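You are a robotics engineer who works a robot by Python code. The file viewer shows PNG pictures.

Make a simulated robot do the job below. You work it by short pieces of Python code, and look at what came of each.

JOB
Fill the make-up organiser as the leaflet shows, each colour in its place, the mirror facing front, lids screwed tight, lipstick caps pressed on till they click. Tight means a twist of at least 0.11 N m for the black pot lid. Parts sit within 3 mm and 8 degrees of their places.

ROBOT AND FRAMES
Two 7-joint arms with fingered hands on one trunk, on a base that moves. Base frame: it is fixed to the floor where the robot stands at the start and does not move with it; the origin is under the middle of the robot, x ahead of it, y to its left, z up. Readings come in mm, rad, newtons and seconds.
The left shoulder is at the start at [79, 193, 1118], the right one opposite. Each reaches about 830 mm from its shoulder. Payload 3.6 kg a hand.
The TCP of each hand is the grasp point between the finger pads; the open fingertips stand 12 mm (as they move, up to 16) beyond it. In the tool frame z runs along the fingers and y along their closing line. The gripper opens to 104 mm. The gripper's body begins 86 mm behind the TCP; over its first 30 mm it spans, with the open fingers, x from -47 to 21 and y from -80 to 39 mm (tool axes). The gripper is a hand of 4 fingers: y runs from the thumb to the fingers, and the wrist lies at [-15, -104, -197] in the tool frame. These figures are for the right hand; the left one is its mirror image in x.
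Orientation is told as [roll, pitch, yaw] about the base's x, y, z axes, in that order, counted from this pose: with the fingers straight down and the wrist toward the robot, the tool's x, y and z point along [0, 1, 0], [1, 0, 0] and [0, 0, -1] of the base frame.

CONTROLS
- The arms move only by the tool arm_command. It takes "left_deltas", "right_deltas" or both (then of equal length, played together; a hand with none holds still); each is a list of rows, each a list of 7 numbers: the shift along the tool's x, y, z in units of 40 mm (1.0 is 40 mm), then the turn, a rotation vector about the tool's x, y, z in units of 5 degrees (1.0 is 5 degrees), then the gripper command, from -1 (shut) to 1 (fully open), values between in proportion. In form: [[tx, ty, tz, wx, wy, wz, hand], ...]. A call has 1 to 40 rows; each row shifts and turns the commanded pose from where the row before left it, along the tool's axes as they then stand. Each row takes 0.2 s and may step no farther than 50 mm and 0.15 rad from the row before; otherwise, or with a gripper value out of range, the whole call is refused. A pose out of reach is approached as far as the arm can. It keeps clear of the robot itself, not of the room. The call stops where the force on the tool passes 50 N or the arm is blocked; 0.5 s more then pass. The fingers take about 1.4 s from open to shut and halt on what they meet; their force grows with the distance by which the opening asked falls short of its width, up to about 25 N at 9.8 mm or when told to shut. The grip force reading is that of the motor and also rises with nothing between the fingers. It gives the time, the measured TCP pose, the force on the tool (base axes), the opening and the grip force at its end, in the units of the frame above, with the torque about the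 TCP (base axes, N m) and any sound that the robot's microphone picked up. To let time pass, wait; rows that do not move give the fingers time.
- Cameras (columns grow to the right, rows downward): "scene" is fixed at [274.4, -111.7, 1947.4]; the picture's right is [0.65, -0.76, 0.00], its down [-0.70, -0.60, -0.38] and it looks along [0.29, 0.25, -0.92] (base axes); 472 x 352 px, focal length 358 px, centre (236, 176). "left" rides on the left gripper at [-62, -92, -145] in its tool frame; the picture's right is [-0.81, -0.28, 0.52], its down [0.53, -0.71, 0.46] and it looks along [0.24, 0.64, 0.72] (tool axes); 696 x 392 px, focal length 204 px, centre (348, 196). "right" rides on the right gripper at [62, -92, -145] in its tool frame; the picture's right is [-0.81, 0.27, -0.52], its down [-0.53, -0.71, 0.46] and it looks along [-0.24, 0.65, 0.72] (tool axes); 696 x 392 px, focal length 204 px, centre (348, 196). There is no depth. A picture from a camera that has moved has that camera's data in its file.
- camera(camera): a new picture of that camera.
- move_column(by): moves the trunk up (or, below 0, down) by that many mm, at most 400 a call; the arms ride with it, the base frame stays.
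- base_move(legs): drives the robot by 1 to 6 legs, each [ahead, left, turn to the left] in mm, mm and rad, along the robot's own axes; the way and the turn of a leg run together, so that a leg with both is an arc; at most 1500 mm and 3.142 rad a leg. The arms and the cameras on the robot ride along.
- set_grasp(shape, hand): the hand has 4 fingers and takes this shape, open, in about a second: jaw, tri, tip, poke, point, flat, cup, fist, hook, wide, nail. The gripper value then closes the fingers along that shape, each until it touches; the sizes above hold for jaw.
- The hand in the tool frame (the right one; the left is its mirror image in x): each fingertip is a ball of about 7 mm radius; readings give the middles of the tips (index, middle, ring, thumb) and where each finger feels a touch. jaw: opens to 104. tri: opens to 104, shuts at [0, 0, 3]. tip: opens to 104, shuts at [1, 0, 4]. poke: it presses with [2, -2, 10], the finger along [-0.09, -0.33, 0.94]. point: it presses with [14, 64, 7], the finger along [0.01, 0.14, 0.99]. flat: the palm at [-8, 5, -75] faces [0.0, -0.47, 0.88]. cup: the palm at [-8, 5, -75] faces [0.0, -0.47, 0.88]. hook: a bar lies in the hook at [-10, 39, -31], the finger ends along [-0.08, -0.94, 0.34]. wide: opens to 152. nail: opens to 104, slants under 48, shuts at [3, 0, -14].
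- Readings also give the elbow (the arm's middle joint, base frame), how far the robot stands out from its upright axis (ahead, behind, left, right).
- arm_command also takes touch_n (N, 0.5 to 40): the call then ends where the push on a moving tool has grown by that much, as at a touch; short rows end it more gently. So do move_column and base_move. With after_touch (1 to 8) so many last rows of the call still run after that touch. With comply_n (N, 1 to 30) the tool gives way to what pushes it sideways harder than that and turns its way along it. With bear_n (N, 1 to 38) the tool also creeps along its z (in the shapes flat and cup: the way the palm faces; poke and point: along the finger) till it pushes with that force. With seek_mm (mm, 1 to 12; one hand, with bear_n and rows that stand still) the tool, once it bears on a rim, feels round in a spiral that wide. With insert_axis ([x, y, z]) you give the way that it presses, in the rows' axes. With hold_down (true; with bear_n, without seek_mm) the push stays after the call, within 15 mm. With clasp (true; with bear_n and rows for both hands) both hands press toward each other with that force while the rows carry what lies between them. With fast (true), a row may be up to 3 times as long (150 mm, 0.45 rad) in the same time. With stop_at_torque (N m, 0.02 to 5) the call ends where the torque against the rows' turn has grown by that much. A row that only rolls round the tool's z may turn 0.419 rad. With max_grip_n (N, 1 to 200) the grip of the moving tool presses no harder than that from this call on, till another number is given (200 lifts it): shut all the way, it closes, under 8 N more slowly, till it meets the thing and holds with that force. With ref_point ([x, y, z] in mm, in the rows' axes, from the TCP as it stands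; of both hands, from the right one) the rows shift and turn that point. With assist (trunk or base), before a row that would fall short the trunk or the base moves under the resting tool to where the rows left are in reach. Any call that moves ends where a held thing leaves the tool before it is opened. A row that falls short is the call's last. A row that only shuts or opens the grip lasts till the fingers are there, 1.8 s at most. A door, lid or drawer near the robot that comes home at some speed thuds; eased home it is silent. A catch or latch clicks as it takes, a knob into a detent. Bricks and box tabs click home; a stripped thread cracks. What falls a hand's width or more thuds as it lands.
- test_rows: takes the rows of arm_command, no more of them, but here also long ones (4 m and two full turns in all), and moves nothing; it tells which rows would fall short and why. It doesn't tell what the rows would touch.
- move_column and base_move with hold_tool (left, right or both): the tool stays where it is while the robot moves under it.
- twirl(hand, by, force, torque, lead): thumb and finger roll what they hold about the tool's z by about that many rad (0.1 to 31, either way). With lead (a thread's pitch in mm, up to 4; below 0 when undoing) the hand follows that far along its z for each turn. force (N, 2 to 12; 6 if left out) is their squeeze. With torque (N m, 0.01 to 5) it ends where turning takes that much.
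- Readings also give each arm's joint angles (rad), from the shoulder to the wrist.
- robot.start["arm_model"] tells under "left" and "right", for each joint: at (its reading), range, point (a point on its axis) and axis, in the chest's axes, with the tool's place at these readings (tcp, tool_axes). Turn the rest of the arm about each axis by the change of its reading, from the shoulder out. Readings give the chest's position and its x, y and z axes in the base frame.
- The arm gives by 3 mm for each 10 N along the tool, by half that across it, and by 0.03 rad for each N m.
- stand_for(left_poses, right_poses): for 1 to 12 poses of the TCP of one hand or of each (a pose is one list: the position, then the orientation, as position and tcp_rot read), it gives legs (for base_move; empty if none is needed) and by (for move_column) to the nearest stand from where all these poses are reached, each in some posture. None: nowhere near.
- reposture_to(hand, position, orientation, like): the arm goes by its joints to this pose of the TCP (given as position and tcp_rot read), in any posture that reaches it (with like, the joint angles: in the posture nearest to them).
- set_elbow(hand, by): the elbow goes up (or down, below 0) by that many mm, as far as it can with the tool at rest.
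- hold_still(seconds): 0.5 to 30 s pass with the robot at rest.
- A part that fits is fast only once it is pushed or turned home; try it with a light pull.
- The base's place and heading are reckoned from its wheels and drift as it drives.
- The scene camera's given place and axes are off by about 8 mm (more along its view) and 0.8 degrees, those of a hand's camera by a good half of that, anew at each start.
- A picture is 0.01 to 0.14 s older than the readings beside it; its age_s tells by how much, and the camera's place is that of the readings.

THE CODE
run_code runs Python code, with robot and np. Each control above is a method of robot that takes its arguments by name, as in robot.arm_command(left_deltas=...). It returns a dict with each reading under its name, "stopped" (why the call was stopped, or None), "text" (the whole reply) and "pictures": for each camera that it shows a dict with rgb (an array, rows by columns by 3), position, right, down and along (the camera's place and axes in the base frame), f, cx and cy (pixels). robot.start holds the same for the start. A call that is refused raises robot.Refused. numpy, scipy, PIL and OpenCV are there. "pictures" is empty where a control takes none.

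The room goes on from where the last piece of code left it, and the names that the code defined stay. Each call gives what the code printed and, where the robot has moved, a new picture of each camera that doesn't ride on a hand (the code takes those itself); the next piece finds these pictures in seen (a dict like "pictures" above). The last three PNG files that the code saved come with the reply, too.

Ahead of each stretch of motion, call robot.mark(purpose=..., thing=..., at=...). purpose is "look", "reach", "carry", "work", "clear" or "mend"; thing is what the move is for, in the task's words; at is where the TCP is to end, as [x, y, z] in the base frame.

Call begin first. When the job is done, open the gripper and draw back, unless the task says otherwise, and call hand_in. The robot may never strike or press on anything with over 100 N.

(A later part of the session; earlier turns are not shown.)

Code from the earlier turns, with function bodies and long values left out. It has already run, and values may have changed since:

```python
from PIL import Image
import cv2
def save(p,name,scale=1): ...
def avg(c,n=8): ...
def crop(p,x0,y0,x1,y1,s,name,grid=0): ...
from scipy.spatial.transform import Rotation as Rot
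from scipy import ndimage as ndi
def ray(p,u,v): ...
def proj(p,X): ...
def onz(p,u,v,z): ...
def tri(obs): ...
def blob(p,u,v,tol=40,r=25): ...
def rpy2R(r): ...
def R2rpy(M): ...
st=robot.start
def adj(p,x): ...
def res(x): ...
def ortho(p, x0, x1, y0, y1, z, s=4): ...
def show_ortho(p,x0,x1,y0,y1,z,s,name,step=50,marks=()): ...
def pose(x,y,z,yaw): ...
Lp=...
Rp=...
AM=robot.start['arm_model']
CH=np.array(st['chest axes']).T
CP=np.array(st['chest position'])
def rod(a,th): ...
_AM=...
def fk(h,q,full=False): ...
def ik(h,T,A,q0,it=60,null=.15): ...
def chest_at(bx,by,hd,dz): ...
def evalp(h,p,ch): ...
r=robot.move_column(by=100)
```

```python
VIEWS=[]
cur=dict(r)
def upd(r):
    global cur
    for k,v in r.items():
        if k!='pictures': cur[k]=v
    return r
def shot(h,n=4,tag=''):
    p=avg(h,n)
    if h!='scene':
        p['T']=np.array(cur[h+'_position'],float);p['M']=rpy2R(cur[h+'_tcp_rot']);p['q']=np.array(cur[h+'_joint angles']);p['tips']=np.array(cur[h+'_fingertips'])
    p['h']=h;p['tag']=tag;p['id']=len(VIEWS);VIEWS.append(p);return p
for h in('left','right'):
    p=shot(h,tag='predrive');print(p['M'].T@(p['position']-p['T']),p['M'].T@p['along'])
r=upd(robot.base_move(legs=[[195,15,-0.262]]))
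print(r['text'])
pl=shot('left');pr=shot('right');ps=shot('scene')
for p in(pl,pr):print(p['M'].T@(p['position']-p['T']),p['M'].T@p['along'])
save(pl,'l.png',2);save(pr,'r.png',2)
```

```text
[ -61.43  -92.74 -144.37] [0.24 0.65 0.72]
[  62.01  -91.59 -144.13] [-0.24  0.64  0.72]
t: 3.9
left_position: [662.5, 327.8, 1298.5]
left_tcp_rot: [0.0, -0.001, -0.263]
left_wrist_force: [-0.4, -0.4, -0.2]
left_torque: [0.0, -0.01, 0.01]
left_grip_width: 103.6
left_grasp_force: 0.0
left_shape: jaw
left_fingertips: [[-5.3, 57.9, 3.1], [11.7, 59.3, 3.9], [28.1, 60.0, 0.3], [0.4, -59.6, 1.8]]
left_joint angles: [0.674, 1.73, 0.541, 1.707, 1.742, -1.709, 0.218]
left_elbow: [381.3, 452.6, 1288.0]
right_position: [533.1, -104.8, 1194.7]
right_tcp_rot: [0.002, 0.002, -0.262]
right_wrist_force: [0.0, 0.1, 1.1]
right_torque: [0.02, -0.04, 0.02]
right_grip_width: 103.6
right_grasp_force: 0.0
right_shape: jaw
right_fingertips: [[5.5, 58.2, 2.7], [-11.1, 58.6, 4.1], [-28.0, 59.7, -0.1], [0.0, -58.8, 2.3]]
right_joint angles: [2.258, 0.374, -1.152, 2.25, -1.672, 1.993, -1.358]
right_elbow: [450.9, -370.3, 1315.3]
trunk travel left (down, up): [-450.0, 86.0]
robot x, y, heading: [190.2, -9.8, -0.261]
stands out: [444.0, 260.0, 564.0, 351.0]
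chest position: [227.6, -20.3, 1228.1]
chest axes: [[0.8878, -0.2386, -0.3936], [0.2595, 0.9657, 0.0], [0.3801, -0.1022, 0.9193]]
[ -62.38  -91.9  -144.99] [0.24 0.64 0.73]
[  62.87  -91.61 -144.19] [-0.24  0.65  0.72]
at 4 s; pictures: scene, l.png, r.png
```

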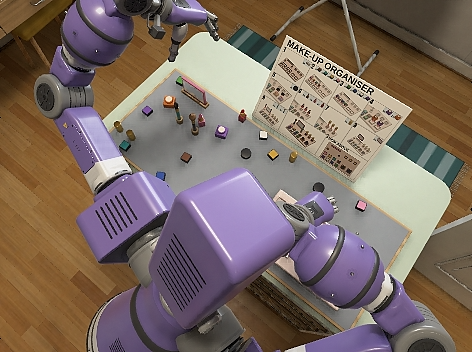

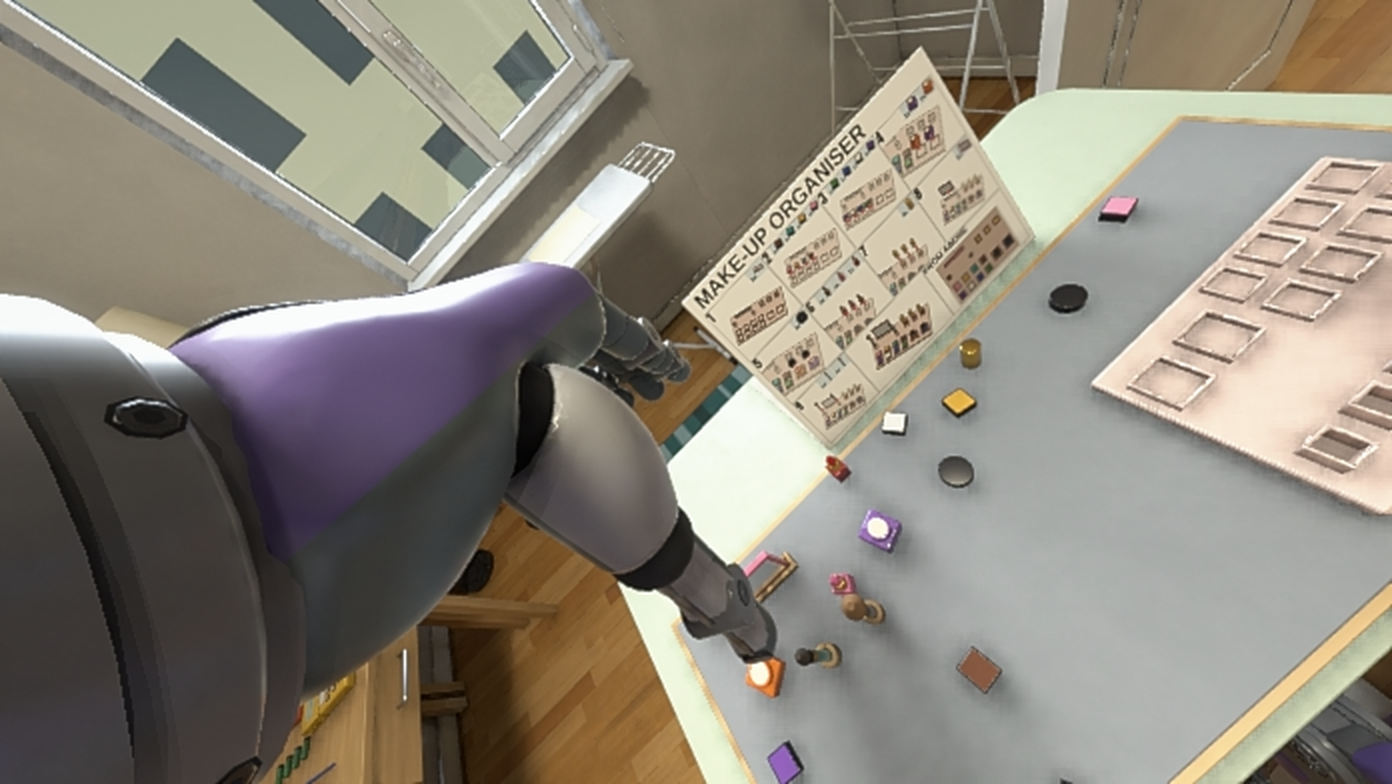

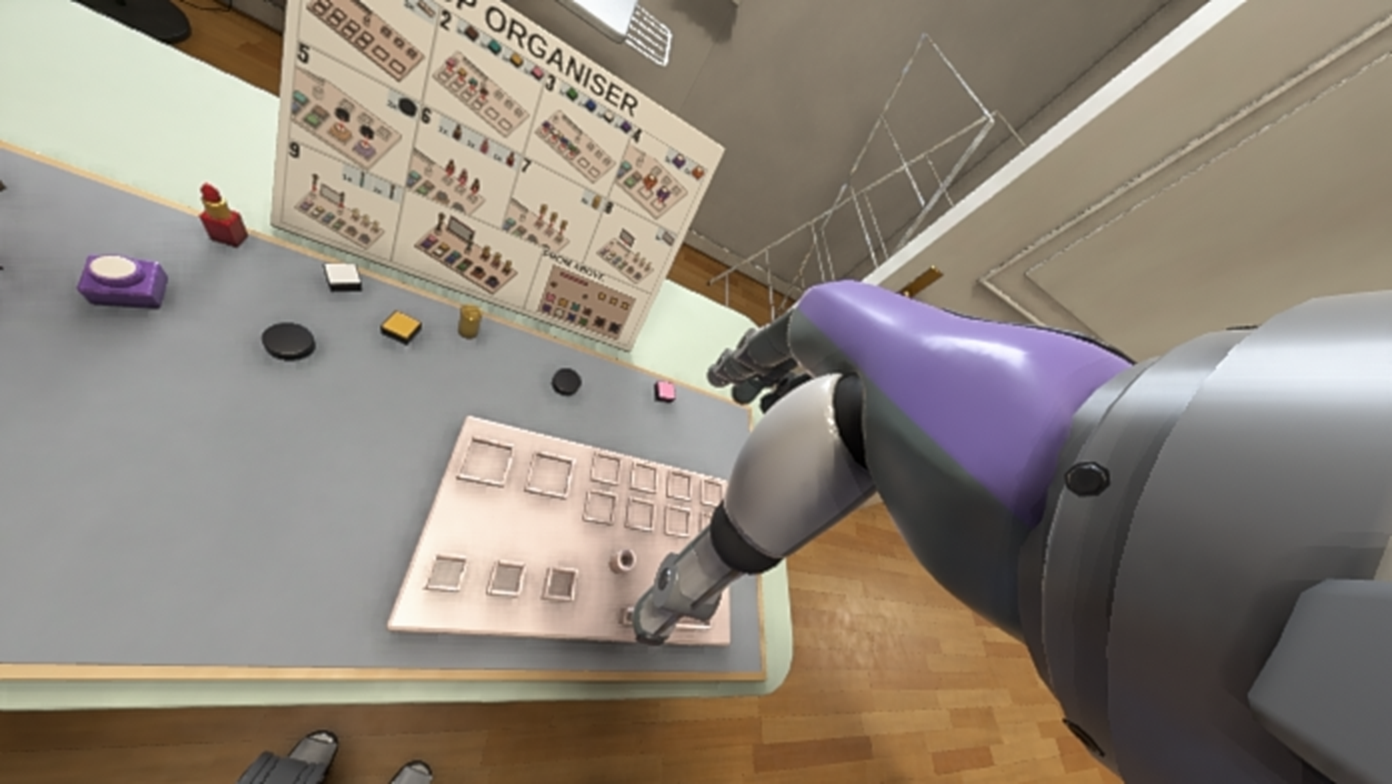

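```python
robot.mark(purpose='reach',thing='pink pan',at=[782,-210,990])
r=upd(robot.set_grasp(shape='tri',hand='right'))
robot.mark(purpose='reach',thing='brown pan',at=[550,312,990])
r=upd(robot.set_grasp(shape='tri',hand='left'))
print(r['text'])
pl=shot('left');pr=shot('right')
for p in VIEWS:
    if 'T' in p: print(p['h'],p['position'],p['T'],p['M'].T@(p['position']-p['T']),np.round(1000*p['M'].T@p['along']),np.round(1000*p['M'].T@p['right']))
save(pl,'l.png',2);save(pr,'r.png',2)
```

```text
t: 5.7
left_position: [663.6, 328.6, 1298.3]
left_tcp_rot: [0.0, -0.001, -0.263]
left_wrist_force: [-0.6, 0.7, 0.0]
left_torque: [-0.01, 0.01, 0.0]
left_grip_width: 101.9
left_grasp_force: 0.1
left_shape: tri
left_fingertips: [[-8.6, 58.0, 3.5], [8.7, 59.3, 4.5], [24.7, -6.6, -54.1], [0.4, -59.6, 1.8]]
left_joint angles: [0.674, 1.73, 0.541, 1.707, 1.742, -1.709, 0.218]
left_elbow: [381.2, 455.9, 1289.9]
right_position: [533.3, -103.9, 1195.0]
right_tcp_rot: [0.002, 0.002, -0.262]
right_wrist_force: [0.4, 0.4, -0.2]
right_torque: [0.0, -0.01, -0.01]
right_grip_width: 102.3
right_grasp_force: 0.0
right_shape: tri
right_fingertips: [[9.6, 57.9, 2.3], [-9.3, 59.4, 3.1], [-24.7, -7.2, -55.6], [0.2, -60.4, 2.2]]
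right_joint angles: [2.258, 0.374, -1.152, 2.25, -1.672, 1.993, -1.358]
right_elbow: [449.7, -370.6, 1316.3]
trunk travel left (down, up): [-450.0, 86.0]
robot x, y, heading: [190.4, -9.8, -0.261]
stands out: [445.0, 260.0, 564.0, 351.0]
chest position: [227.9, -20.4, 1228.7]
chest axes: [[0.8876, -0.2386, -0.3941], [0.2596, 0.9657, 0.0], [0.3806, -0.1023, 0.9191]]
left [ 277.8  388.4 1440.9] [ 370.6  450.6 1296.9] [ -61.43  -92.74 -144.37] [241. 645. 725.] [-811. -276.  516.]
right [ 264.5   59.5 1337.8] [ 355.6   -2.6 1193.4] [  62.01  -91.59 -144.13] [-244.  645.  724.] [-810.  276. -518.]
left [ 557.4  291.5 1443.4] [ 662.5  327.8 1298.5] [ -62.38  -91.9  -144.99] [242. 643. 726.] [-811. -277.  515.]
right [ 461.1  -20.7 1339.2] [ 533.1 -104.8 1194.7] [  62.87  -91.61 -144.19] [-244.  645.  724.] [-810.  275. -518.]
left [ 558.8  292.2 1442.5] [ 663.6  328.6 1298.3] [ -62.39  -91.59 -144.29] [242. 643. 727.] [-810. -278.  516.]
right [ 463.1  -20.7 1338.9] [ 533.3 -103.9 1195. ] [  62.47  -89.64 -143.6 ] [-243.  645.  724.] [-810.  276. -517.]
at 6 s; pictures: scene, l.png, r.png
```

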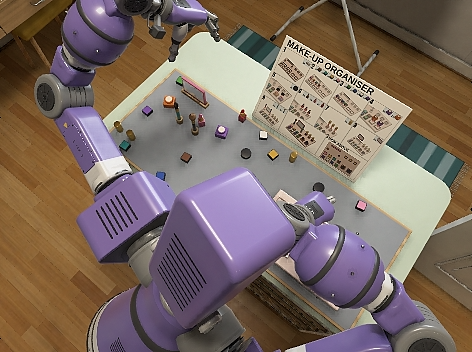

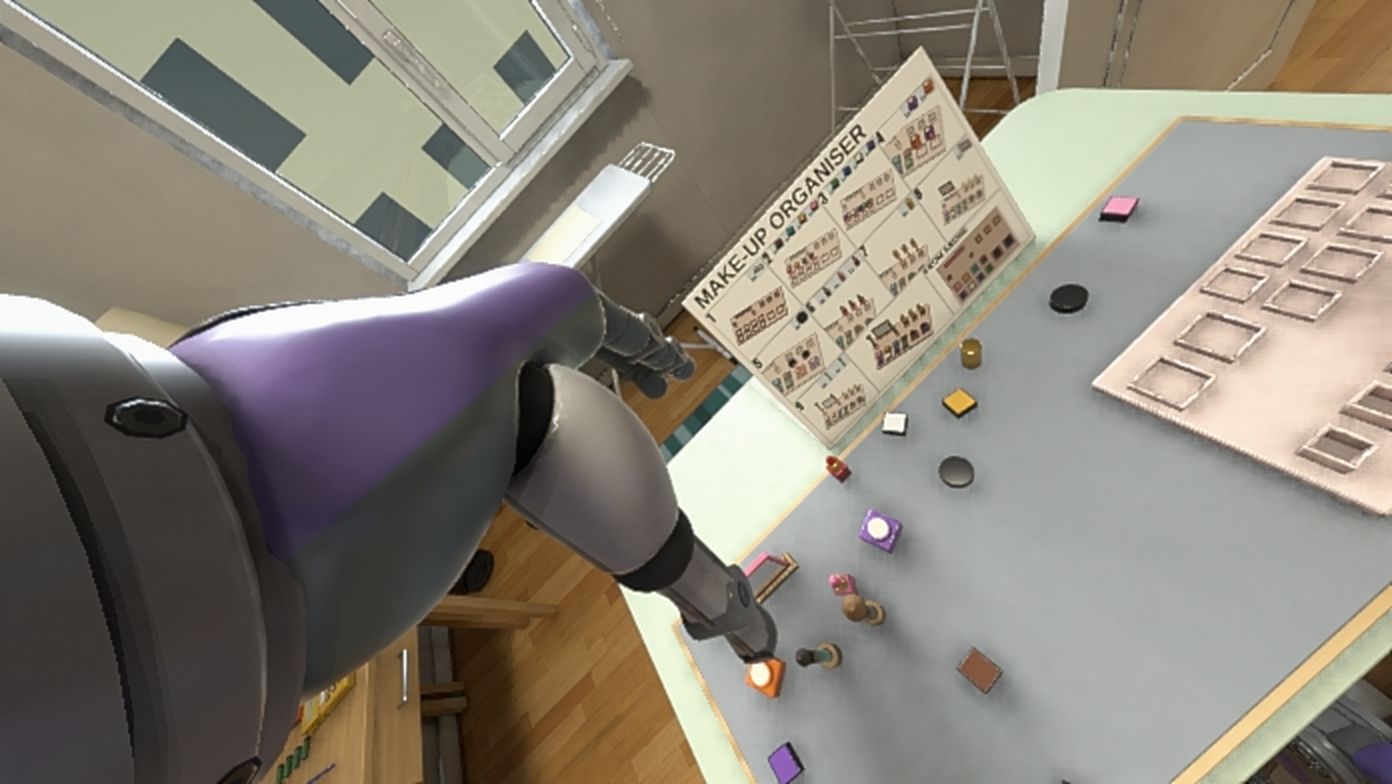

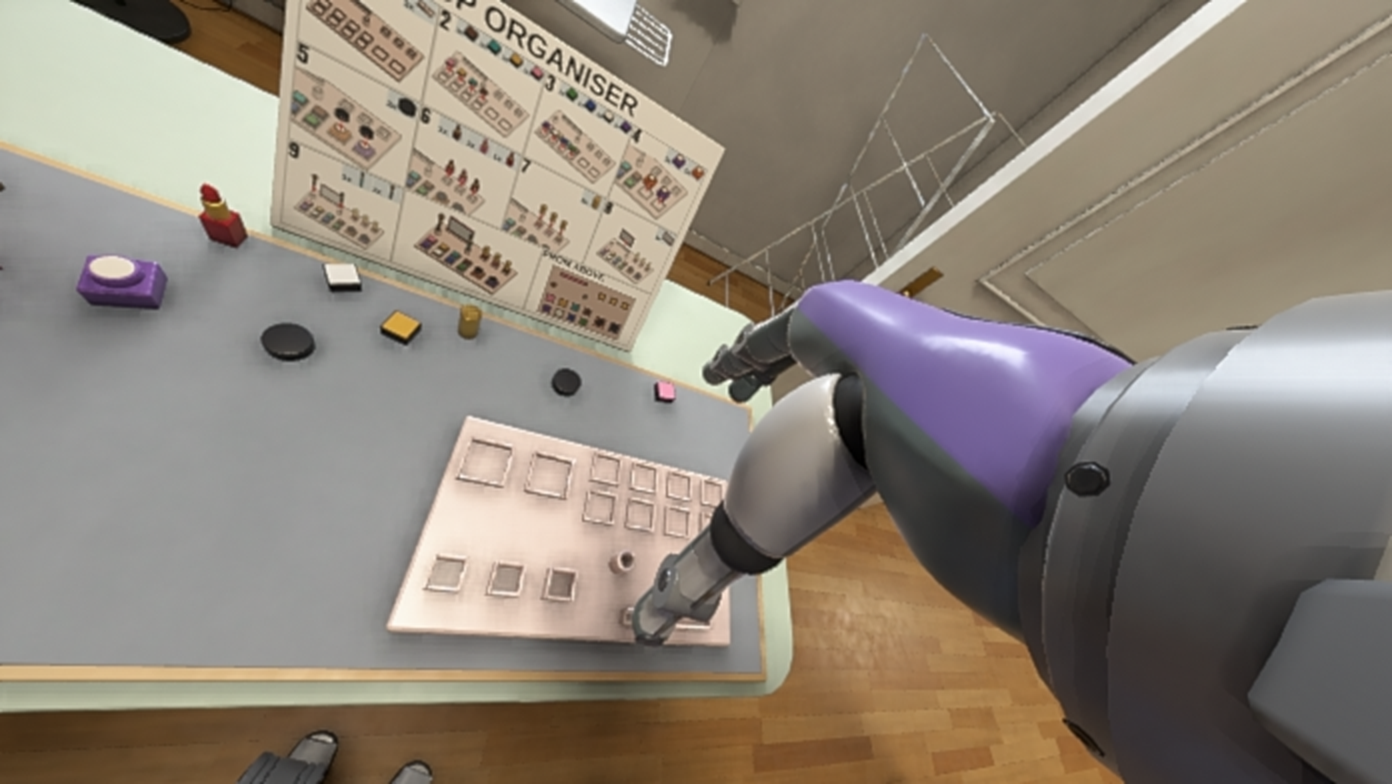

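```python
from scipy.spatial.transform import Slerp
def Y(deg,pitch=0,roll=0): # yaw; pitch about the tool's y (closing line), roll about the tool's x
    return rpy2R([0,0,np.radians(deg)])@rod([0,1,0],np.radians(pitch))@rod([1,0,0],np.radians(roll))
def yaw_of(M): return np.degrees(np.arctan2(M[1,1],M[0,1]))
CMD={'left':[np.array([663.0,328.2,1298.4]),rpy2R([0,0,-.262]),104.],'right':[np.array([533.2,-104.3,1194.8]),rpy2R([0,0,-.262]),104.]}
def plan(h,wps,v=42,w=.12,n=None,start=None,blend=25,ease=True):
    """wps: list of (pos,M,opening). Smooth path with rounded corners; returns the list of poses per row."""
    s0=start or CMD[h];W=[(np.array(s0[0],float),s0[1],s0[2])]
    for p,M,g in wps: W.append((np.array(p,float),W[-1][1] if M is None else M,W[-1][2] if g is None else g))
    # dense sampling in 'row cost'
    Ps=[];Rs=[];Gs=[]
    for a,b in zip(W[:-1],W[1:]):
        rv=Rot.from_matrix(a[1].T@b[1]).as_rotvec()
        c=max(np.linalg.norm(b[0]-a[0])/v,np.linalg.norm(rv)/w,.05);k=max(2,int(c*40))
        for t in np.arange(k)/k:
            Ps.append(a[0]+(b[0]-a[0])*t);Rs.append(Rot.from_matrix(a[1]@Rot.from_rotvec(rv*t).as_matrix()).as_quat());Gs.append(a[2]+(b[2]-a[2])*t)
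    Ps.append(W[-1][0]);Rs.append(Rot.from_matrix(W[-1][1]).as_quat());Gs.append(W[-1][2])
    Ps=np.array(Ps);Rs=np.array(Rs);Gs=np.array(Gs)
    for i in range(1,len(Rs)):
        if Rs[i]@Rs[i-1]<0: Rs[i]*=-1
    if blend and len(W)>2:
        k=min(int(blend/v*40),len(Ps)-1)
        def sm(X):
            E=np.concatenate([2*X[0]-X[k:0:-1],X,2*X[-1]-X[-2:-k-2:-1]]);return ndi.uniform_filter1d(E,2*k+1,axis=0)[k:-k]
        if k>0: Ps=sm(Ps);Rs=sm(Rs)
    tot=(len(Ps)-1)/40
    N=n or max(1,int(np.ceil(tot+(1.5 if ease and tot>.6 else 0))))
    u=np.arange(1,N+1)/N
    if ease and N>2:
        a=min(.5,1.5/N);vm=1/(1-a)
        u=np.where(u<a,vm*u*u/(2*a),np.where(u>1-a,1-vm*(1-u)**2/(2*a),vm*(u-a/2)))
    out=[]
    for t in u:
        f=t*(len(Ps)-1);i=min(int(f),len(Ps)-2);f-=i
        q=Rs[i]*(1-f)+Rs[i+1]*f
        out.append((Ps[i]*(1-f)+Ps[i+1]*f,Rot.from_quat(q/np.linalg.norm(q)).as_matrix(),Gs[i]*(1-f)+Gs[i+1]*f))
    return out
def torows(h,poses,start=None):
    p,M,g=start or CMD[h];rows=[]
    for p2,M2,g2 in poses:
        rows.append([float(x) for x in list(M.T@(p2-p)/40)+list(np.degrees(Rot.from_matrix(M.T@M2).as_rotvec())/5)+[np.clip(g2/52-1,-1,1)]]);p,M=p2,M2
    return rows
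def brief(r,hs):
    s='t %.1f stopped %s'%(r['t'],r['stopped'])
    for h in hs:
        M=rpy2R(r[h+'_tcp_rot'])
        s+='\n %s pos %s err %s rot_err %s yaw %.1f F %s Tq %s w %.1f gf %.1f q %s elbow %s'%(h,np.array(r[h+'_position']),np.array(r[h+'_position'])-CMD[h][0],np.degrees(Rot.from_matrix(M@CMD[h][1].T).as_rotvec()),yaw_of(M),r[h+'_wrist_force'],r[h+'_torque'],r[h+'_grip_width'],r[h+'_grasp_force'],np.array(r[h+'_joint angles']),np.round(r[h+'_elbow']))
    known=('t:','left_position','left_tcp_rot','left_wrist','left_torque','left_grip_w','left_grasp_f','left_shape','left_fingertips','left_joint','left_elbow','right_position','right_tcp_rot','right_wrist','right_torque','right_grip_w','right_grasp_f','right_shape','right_fingertips','right_joint','right_elbow','trunk travel','robot x','stands out','chest ')
    for l in r['text'].split('\n'):
        if not l.startswith(known): s+='\n  | '+l
    print(s)
def run(poses,quiet=False,**kw):
    """poses: {hand: list of poses}"""
    n=max(len(v) for v in poses.values())
    for h in poses: poses[h]=list(poses[h])+[poses[h][-1]]*(n-len(poses[h]))
    r=upd(robot.arm_command(**{h+'_deltas':torows(h,v) for h,v in poses.items()},**kw))
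    for h,v in poses.items():
        CMD[h]=[np.array(v[-1][0]),v[-1][1],v[-1][2]]
    if not quiet or r['stopped']: brief(r,list(poses))
    return r
def go(left=None,right=None,v=42,w=.12,blend=25,still=0,**kw):
    W={h:x for h,x in(('left',left),('right',right)) if x}
    n=max(len(plan(h,x,v,w,blend=blend)) for h,x in W.items())
    PP={h:plan(h,x,v,w,n=n,blend=blend) for h,x in W.items()}
    for h in PP: PP[h]=PP[h]+[PP[h][-1]]*still
    return run(PP,**kw)
def test(h,wps):
    r=robot.test_rows(**{h+'_deltas':torows(h,[(np.array(p,float),M,g) for p,M,g in wps])});print(h,r['text'])
test('right',[((660,-160,1050),Y(0),70),((782,-210,950),Y(10),50),((782,-210,892),Y(10),50),((782,-210,940),Y(10),50),((601,-292,940),Y(2),50),((601,-292,905),Y(2),50),((601,-292,960),Y(2),50),((500,-480,1080),Y(0),50)])
test('left',[((550,312,960),Y(4),50),((550,312,892),Y(4),50),((550,312,940),Y(4),50),((596,-146,950),Y(2),50),((596,-146,905),Y(2),50),((596,-146,960),Y(2),50),((451,493,1000),Y(96),50),((451,493,892),Y(96),50)])
```

```text
right every row is in reach
right fingertips at the last pose, as now bent (base frame): [[558.0, -471.0, 1076.0], [559.0, -489.0, 1075.0], [493.0, -505.0, 1134.0], [440.0, -480.0, 1077.0]]
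left left hand would fall short: row 1, 2, 3, 4, 5, 6, 7, 8 (row 1: joint 4 at its end (1 is at the shoulder); short by 73.0 mm and 0.07 rad; another posture of the arm reaches the last pose; with assist the robot looks for a place from which the rows are in reach)
left fingertips at the last pose, as now bent (base frame): [[455.0, 552.0, 889.0], [437.0, 551.0, 888.0], [428.0, 484.0, 945.0], [458.0, 435.0, 890.0]]
at 6 s; pictures: scene
```

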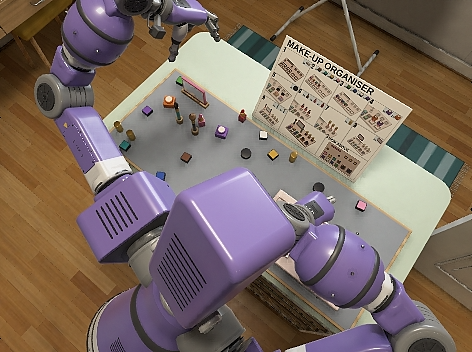

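```python
CH=np.array(cur['chest axes']).T;CP=np.array([227.75,-20.35,1228.4])
u_,_,vt=np.linalg.svd(CH);CH=u_@vt
for h in('left','right'):
    T,A=fk(h,cur[h+'_joint angles']);print(CH@T+CP,cur[h+'_position'])
def ev(h,p,M,q0=None):
    T=CH.T@(np.array(p,float)-CP);A=CH.T@M
    best=None
    for q00 in ([q0] if q0 is not None else ([[.674,1.73,.541,1.707,1.742,-1.709,.218],[.9,1.0,.9,1.6,1.6,-1.3,.2]] if h=='left' else [[2.258,.374,-1.152,2.25,-1.672,1.993,-1.358],[.674,1.73,-.541,1.707,-1.742,1.709,-.218]])):
        q,e,ps=ik(h,T,A,q00);rg=_AM[h][5];m=np.minimum(q-rg[:,0],rg[:,1]-q)
        s=m.min()-e/50
        if best is None or s>best[0]: best=(s,q,e,m.min(),int(m.argmin())+1,CH@ps[3]+CP)
    return best[1:]
items={'brown':(550,312,892,4),'teal':(451,493,892,6),'gold':(742,103,892,-2),'green':(753,532,892,15),'blue':(449,329,892,35),'white':(778,172,892,42),'purple':(592,533,892,2),'ppot':(695,285,898,20),'opot':(667,499,898,35),'lid1':(688,174,892,0),'red':(782,269,905,0),'pinkl':(678,361,905,0),'capA':(482,556,915,0),'mirror':(733,446,960,5),'brK':(641,357,950,0),'P1':(596,-146,905,2),'P8':(646,-290,905,2),'pot1':(616,-20,910,2),'lip1':(511,-21,920,2),'lip3':(514,-119,920,2),'slot':(497,-240,970,2),'tubeR':(550,-301,970,2)}
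for k,(x_,y_,z_,yw) in items.items():
    s=k.ljust(7)
    for d in(-180,-135,-90,-45,0,45,90):
        q,e,m,j,el=ev('left',(x_,y_,z_),Y(yw+d));q2,e2,m2,j2,el2=ev('left',(x_,y_,z_+100),Y(yw+d),q)
        s+=' |%4d %s'%(yw+d,'%.2f/%.2f j%d z%d'%(m,m2,j,el[2]) if e<1 and e2<1 else '   -- %3d/%3d    '%(e,e2))
    print(s)
```

```text
[ 662.93  328.   1297.83] [663.6, 328.6, 1298.3]
[ 532.51 -104.85 1194.32] [533.3, -103.9, 1195.0]
brown   |-176 0.22/0.03 j6 z1174 |-131 0.43/0.19 j6 z1159 | -86 0.56/0.41 j6 z1091 | -41 0.31/0.21 j4 z1029 |   4    --   0/ 49     |  49    --  19/105     |  94 0.11/0.04 j2 z924
teal    |-174    --   0/ 72     |-129    --   0/  7     | -84 0.28/0.11 j6 z1118 | -39 0.51/0.38 j6 z1064 |   6 0.47/0.38 j4 z1011 |  51 0.22/0.12 j4 z977 |  96 0.14/0.12 j6 z917
gold    |-182 0.11/0.02 j6 z1156 |-137 0.34/0.27 j6 z1124 | -92 0.69/0.62 j6 z1079 | -47 0.67/0.58 j4 z1016 |  -2 0.49/0.40 j4 z1005 |  43 0.10/0.15 j2 z1259 |  88    --   0/  1    
green   |-165    -- 208/212     |-120    -- 167/182     | -75    -- 100/ 94     | -30 0.58/0.60 j4 z1108 |  15 0.86/0.78 j6 z1047 |  60 0.62/0.56 j6 z1049 | 105 0.27/0.20 j6 z1052
blue    |-145 0.26/0.04 j6 z1145 |-100 0.40/0.24 j6 z1103 | -55 0.26/0.16 j4 z1053 | -10    --   0/ 68     |  35    -- 149/271     |  80    -- 122/218     | 125    --   3/ 49    
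white   |-138 0.19/0.12 j6 z1137 | -93 0.58/0.51 j6 z1094 | -48 0.88/0.79 j4 z1061 |  -3 0.64/0.55 j4 z1017 |  42 0.27/0.25 j6 z1075 |  87 0.18/0.08 j6 z993 | 132 0.12/0.03 j2 z1100
purple  |-178    -- 100/115     |-133    --   0/ 49     | -88 0.25/0.11 j6 z1145 | -43 0.54/0.42 j6 z1083 |   2 0.72/0.63 j6 z1020 |  47 0.60/0.49 j6 z996 |  92 0.22/0.52 j6 z944
ppot    |-160 0.15/0.03 j6 z1162 |-115 0.37/0.28 j6 z1126 | -70 0.69/0.67 j6 z1082 | -25 0.55/0.46 j4 z1026 |  20 0.36/0.27 j4 z1027 |  65 0.15/0.09 j6 z1107 | 110 0.12/0.08 j2 z998
opot    |-145    --  52/ 81     |-100    --   8/ 99     | -55 0.52/0.44 j6 z1105 | -10 0.74/0.67 j6 z1039 |  35 0.67/0.57 j6 z1015 |  80 0.25/0.24 j6 z1029 | 125 0.31/0.53 j6 z1014
lid1    |-180 0.19/0.08 j6 z1164 |-135 0.37/0.30 j6 z1124 | -90 0.67/0.62 j6 z1077 | -45 0.49/0.39 j4 z1021 |   0 0.29/0.18 j4 z1005 |  45 0.14/0.14 j6 z1092 |  90 0.08/0.13 j7 z1274
red     |-180    --  33/ 64     |-135    --   6/118     | -90 0.47/0.40 j6 z1113 | -45 0.82/0.76 j6 z1068 |   0 0.71/0.64 j4 z1037 |  45 0.40/0.31 j6 z1098 |  90 0.18/0.21 j2 z1273
pinkl   |-180    --   0/ 20     |-135 0.17/0.05 j6 z1155 | -90 0.48/0.43 j6 z1126 | -45 0.72/0.65 j6 z1062 |   0 0.50/0.42 j4 z1018 |  45 0.40/0.33 j6 z1050 |  90 0.11/0.00 j6 z1142
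capA    |-180    --  98/102     |-135    --   0/ 88     | -90    --   0/  5     | -45 0.41/0.26 j6 z1096 |   0 0.64/0.52 j6 z1038 |  45 0.47/0.40 j4 z992 |  90 0.21/0.15 j6 z1003
mirror  |-175    -- 102/206     |-130    --  52/128     | -85 0.20/0.09 j6 z1166 | -40 0.65/0.58 j6 z1115 |   5 0.76/0.66 j6 z1079 |  50 0.55/0.42 j6 z1135 |  95 0.14/0.02 j6 z1159
brK     |-180    --   0/ 64     |-135    --   0/  9     | -90 0.46/0.30 j6 z1146 | -45 0.65/0.54 j4 z1078 |   0 0.33/0.30 j4 z1046 |  45 0.22/0.19 j4 z1104 |  90    --   0/ 67    
P1      |-178 0.34/0.28 j6 z1132 |-133 0.60/0.61 j6 z1069 | -88 0.58/0.51 j4 z1014 | -43 0.40/0.31 j4 z989 |   2    --   0/ 33     |  47    --  62/201     |  92    -- 282/284    
P8      |-178    -- 103/ 91     |-133 0.20/0.27 j2 z1125 | -88 0.46/0.51 j2 z1063 | -43 0.43/0.48 j2 z1050 |   2 0.21/0.25 j2 z1072 |  47    -- 113/ 68     |  92    -- 203/191    
pot1    |-178 0.34/0.26 j6 z1147 |-133 0.59/0.54 j6 z1093 | -88 0.45/0.38 j4 z1027 | -43 0.20/0.12 j4 z999 |   2    --   0/ 22     |  47    --   0/106     |  92    -- 129/127    
lip1    |-178 0.46/0.41 j6 z1131 |-133 0.36/0.29 j4 z1066 | -88    --   0/  5     | -43    --  83/150     |   2    --  30/102     |  47    --   0/159     |  92    -- 203/183    
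lip3    |-178 0.47/0.41 j6 z1127 |-133 0.55/0.49 j4 z1057 | -88 0.24/0.17 j4 z1008 | -43 0.10/0.03 j4 z959 |   2    --   0/ 93     |  47    --  86/236     |  92    -- 267/279    
slot    |-178 0.34/0.34 j2 z1156 |-133 0.56/0.56 j2 z1101 | -88 0.49/0.49 j4 z1079 | -43 0.36/0.41 j6 z1130 |   2 0.19/0.22 j2 z1249 |  47    --   8/  0     |  92    -- 112/ 88    
tubeR   |-178    --  21/ 17     |-133 0.36/0.36 j2 z1126 | -88 0.49/0.50 j2 z1097 | -43 0.39/0.40 j2 z1125 |   2 0.13/0.13 j2 z1198 |  47    --  96/ 92     |  92    -- 276/277
at 6 s; pictures: none, as the robot has not moved
```

```python
test('left',[((585,317,1080),Y(-60),60),((550,312,950),Y(-86),50),((550,312,892),Y(-86),50),((550,312,950),Y(-86),50),((596,-146,950),Y(-88),50),((596,-146,905),Y(-88),50)])
robot.mark(purpose='reach',thing='pink pan and brown pan',at=[782,-210,892])
r=go(left=[((585,317,1080),Y(-62),66)],right=[((665,-165,1035),Y(-3),66)])
pl=shot('left');pr=shot('right')
save(pl,'l.png',2);save(pr,'r.png',2)
print(cur['left_fingertips'],cur['right_fingertips'],cur['chest position'],cur['chest axes'])
```

```text
left every row is in reach
left fingertips at the last pose, as now bent (base frame): [[589.0, -204.0, 902.0], [607.0, -205.0, 901.0], [620.0, -138.0, 958.0], [594.0, -87.0, 903.0]]
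t 8.0 stopped None
 left pos [ 586.4  318.  1081. ] err [1.4 1.  1. ] rot_err [ 0.03 -0.05  0.06] yaw -61.9 F [-0.2, 1.0, 0.6] Tq [-0.05, 0.0, 0.01] w 66.2 gf 0.1 q [ 0.02  1.03  1.07  2.04  1.79 -1.82 -0.6 ] elbow [ 334.  445. 1086.]
 right pos [ 664.4 -165.8 1033. ] err [-0.6 -0.8 -2. ] rot_err [-0.11  0.18 -0.04] yaw -3.0 F [0.3, 0.3, -0.4] Tq [-0.01, 0.02, 0.02] w 62.1 gf 0.0 q [ 2.03  0.6  -1.6   2.04 -2.15  1.35 -1.84] elbow [ 423. -427. 1234.]
  | left joints allow a turn about the tool's z of: [2.618, -1.222]
  | right joints allow a turn about the tool's z of: [5.411, -0.698]
[[-9.1, 40.0, 3.1], [8.8, 39.9, 4.2], [25.5, -6.8, -54.9], [-0.1, -38.7, 3.6]] [[8.9, 38.8, 4.6], [-8.9, 37.7, 4.2], [-25.0, -6.7, -56.6], [0.1, -37.2, 3.5]] [227.8, -20.3, 1228.9] [[0.8877, -0.2387, -0.3936], [0.2596, 0.9657, -0.0001], [0.3801, -0.1021, 0.9193]]
at 8 s; pictures: scene, l.png, r.png
```

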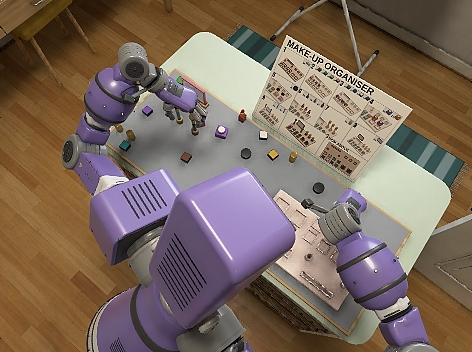

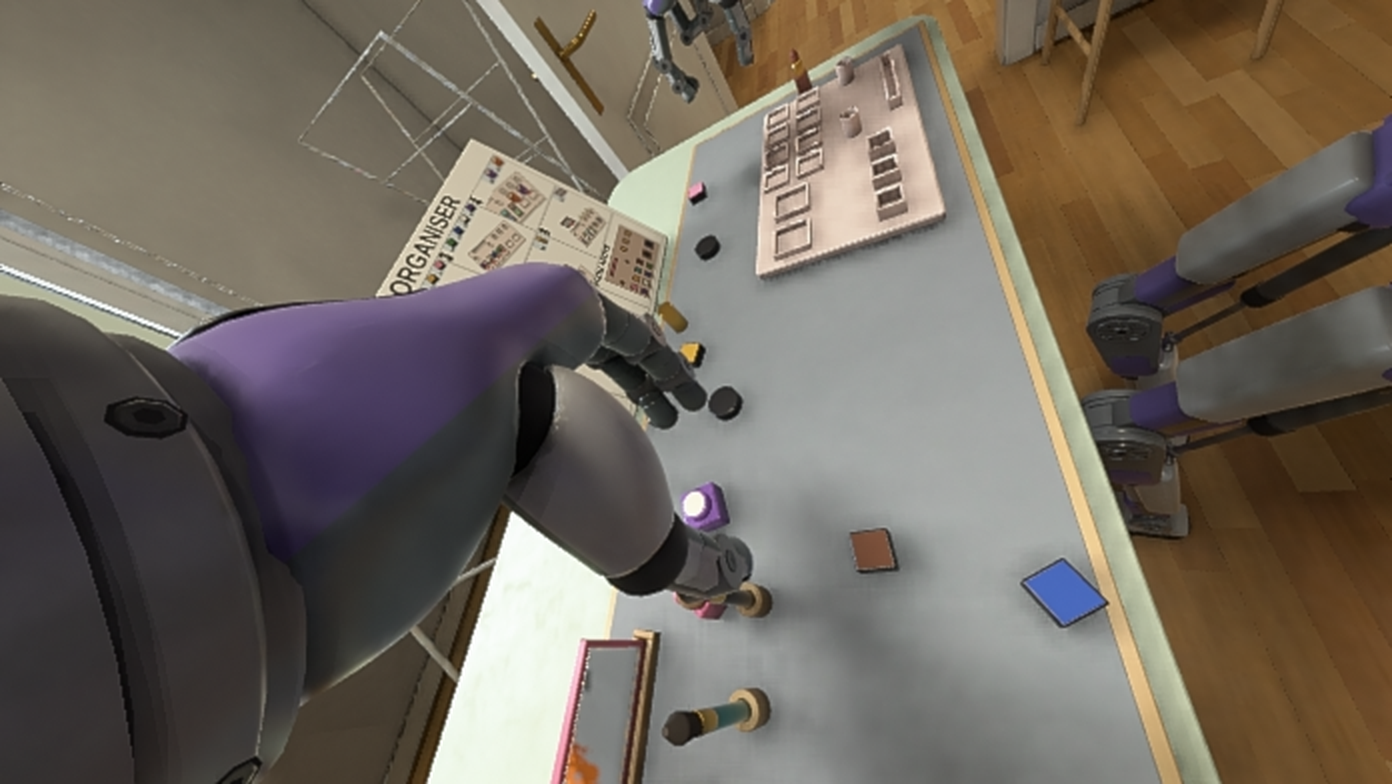

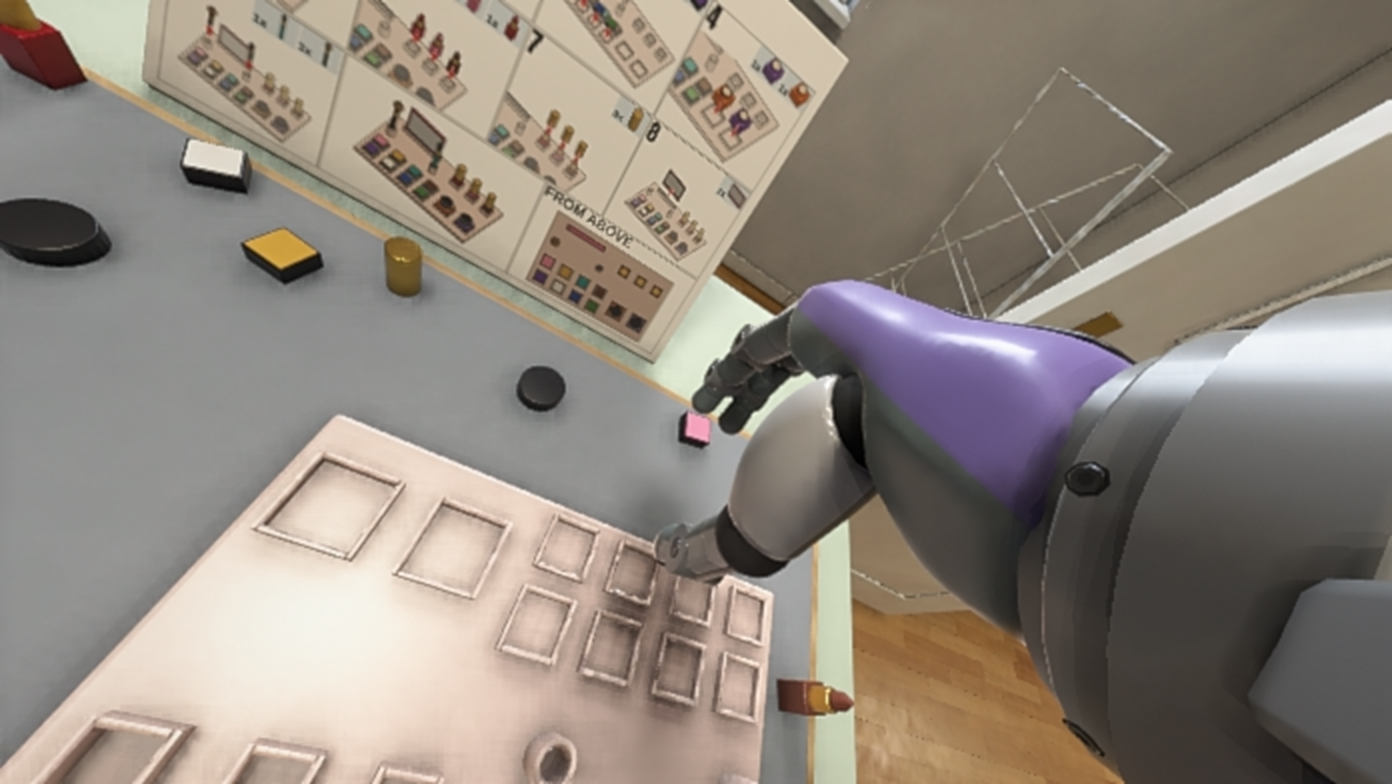

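```python
pr=shot('right',12)
def rect(p,o,ex,ey,W,H,s):
    a=(np.arange(int(W*s))+.5)/s;b=(np.arange(int(H*s))+.5)/s
    G=o+a[None,:,None]*ex+b[:,None,None]*ey
    uv=proj(p,G).astype(np.float32)-.5
    return cv2.remap(p['rgb'].astype(np.float32),uv[...,0],uv[...,1],cv2.INTER_LANCZOS4)
TL=np.array([965.08,263.81,1133.]);TR=np.array([984.32,-147.57,1130.7]);BL=np.array([817.9,254.85,872.64])
lex=(TR-TL)/np.linalg.norm(TR-TL);ley=(BL-TL)/np.linalg.norm(BL-TL)
im=rect(pr,TL+ley*60-lex*10,lex,ley,430,260,3.6)
Image.fromarray(np.clip(im*1.25,0,255).astype(np.uint8)).save('a.png')
crop(pr,70,0,260,130,8,'b.png')
crop(pr,240,0,420,185,8,'c.png')
```

```text
at 8 s; pictures: a.png, b.png, c.png
```

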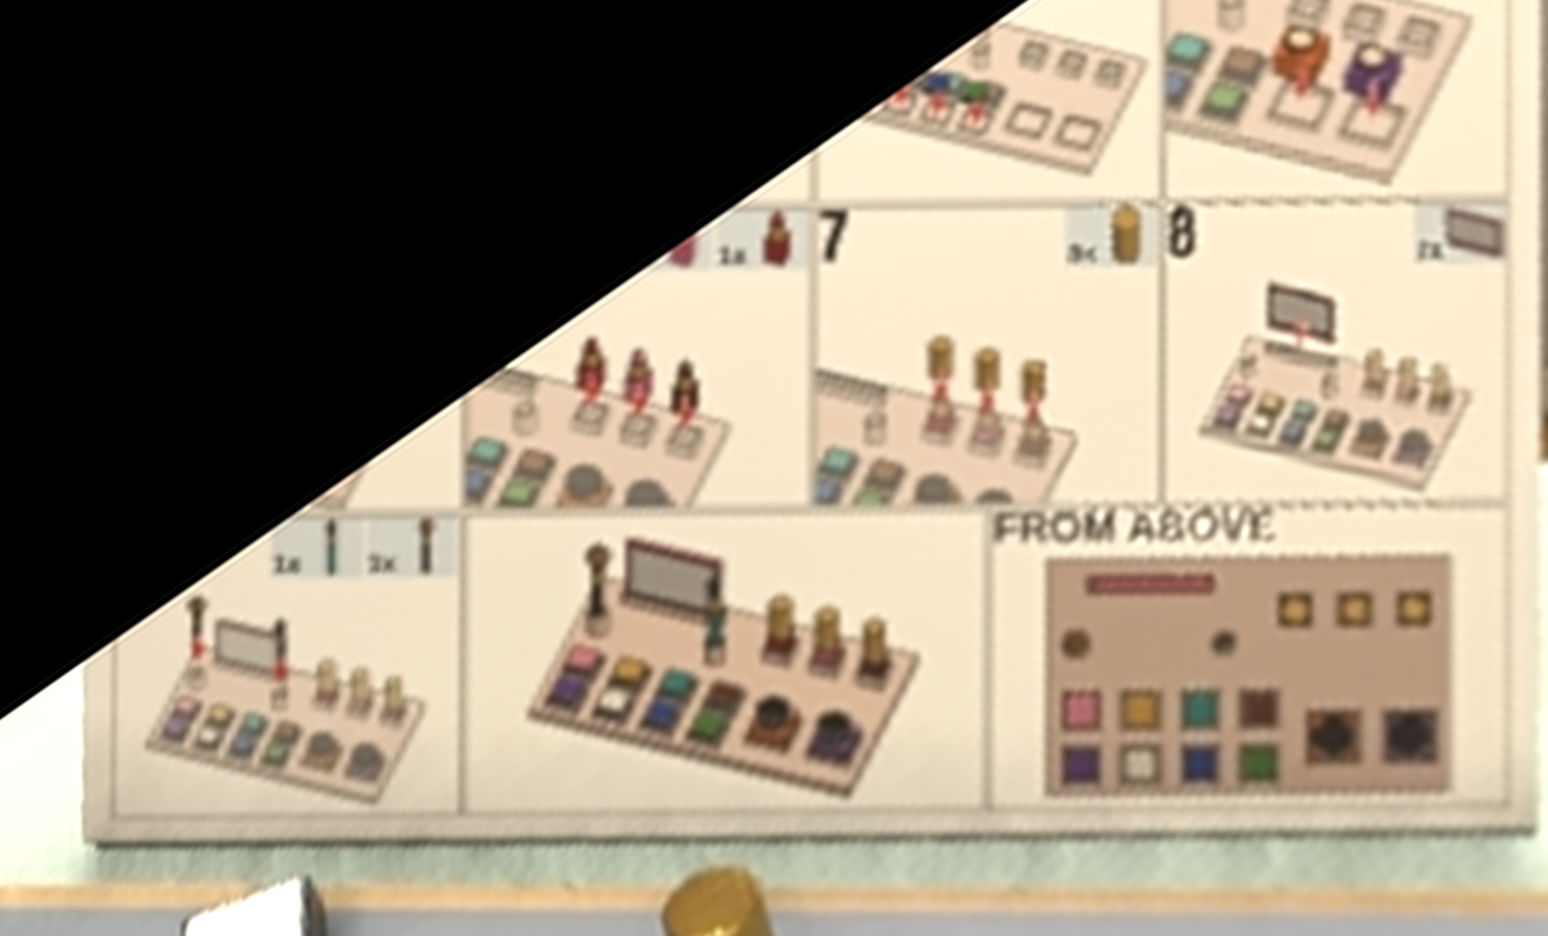

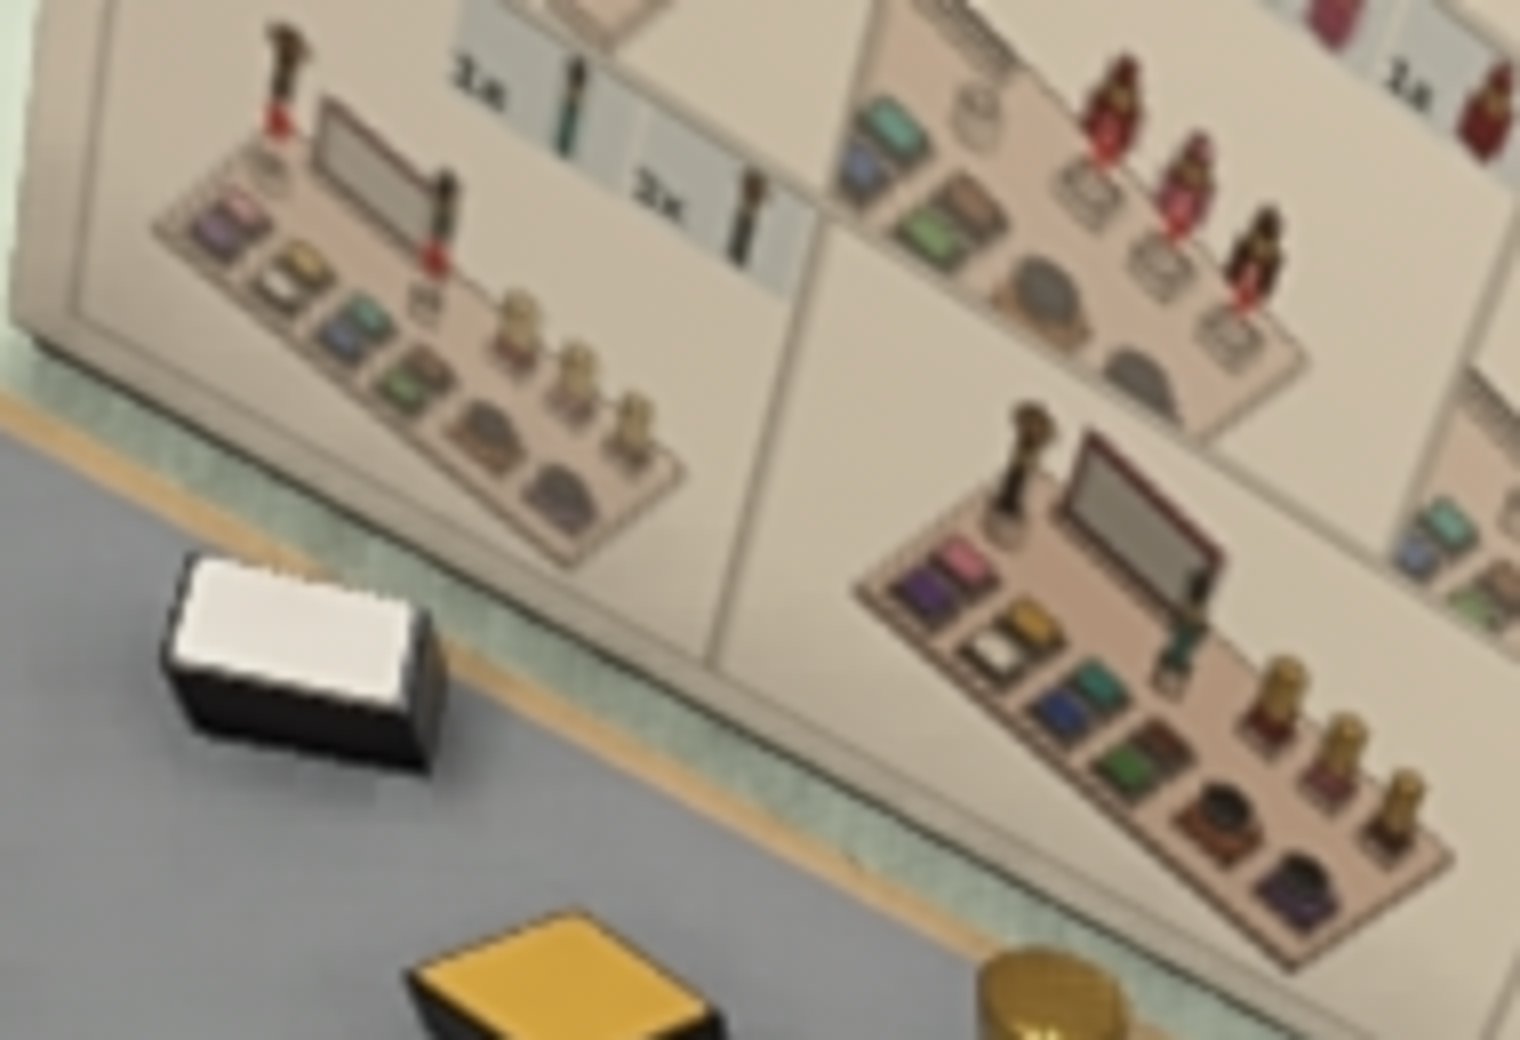

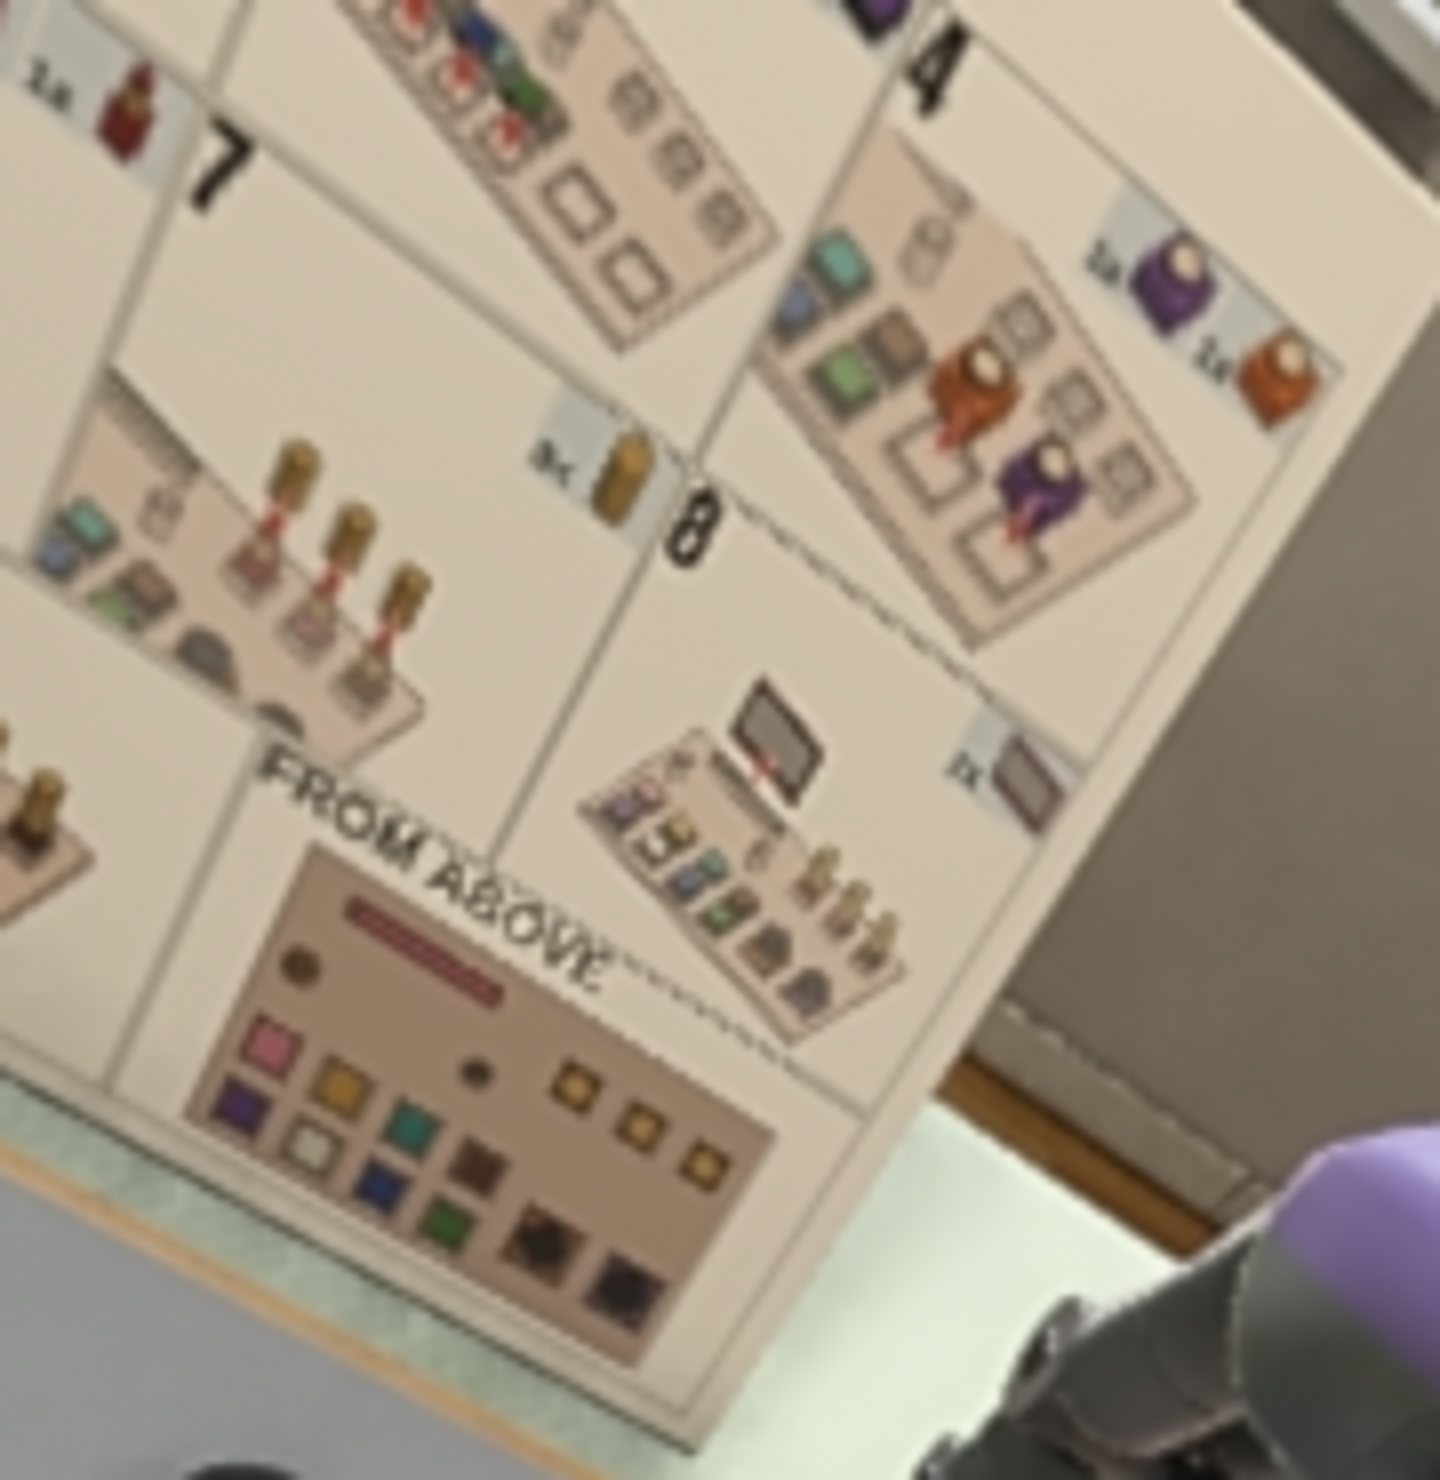

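```python
crop(pr,115,200,265,310,10,'a.png',10)
crop(pr,240,245,435,392,8,'b.png',10)
crop(pl,365,0,485,150,9,'c.png',10)
for p in VIEWS: print(p['id'],p['h'],p['tag'],p.get('T'))
```

```text
0 left predrive [ 370.6  450.6 1296.9]
1 right predrive [ 355.6   -2.6 1193.4]
2 left  [ 662.5  327.8 1298.5]
3 right  [ 533.1 -104.8 1194.7]
4 scene  None
5 left  [ 663.6  328.6 1298.3]
6 right  [ 533.3 -103.9 1195. ]
7 left  [ 586.4  318.  1081. ]
8 right  [ 664.4 -165.8 1033. ]
9 right  [ 664.4 -165.8 1033. ]
at 8 s; pictures: a.png, b.png, c.png
```

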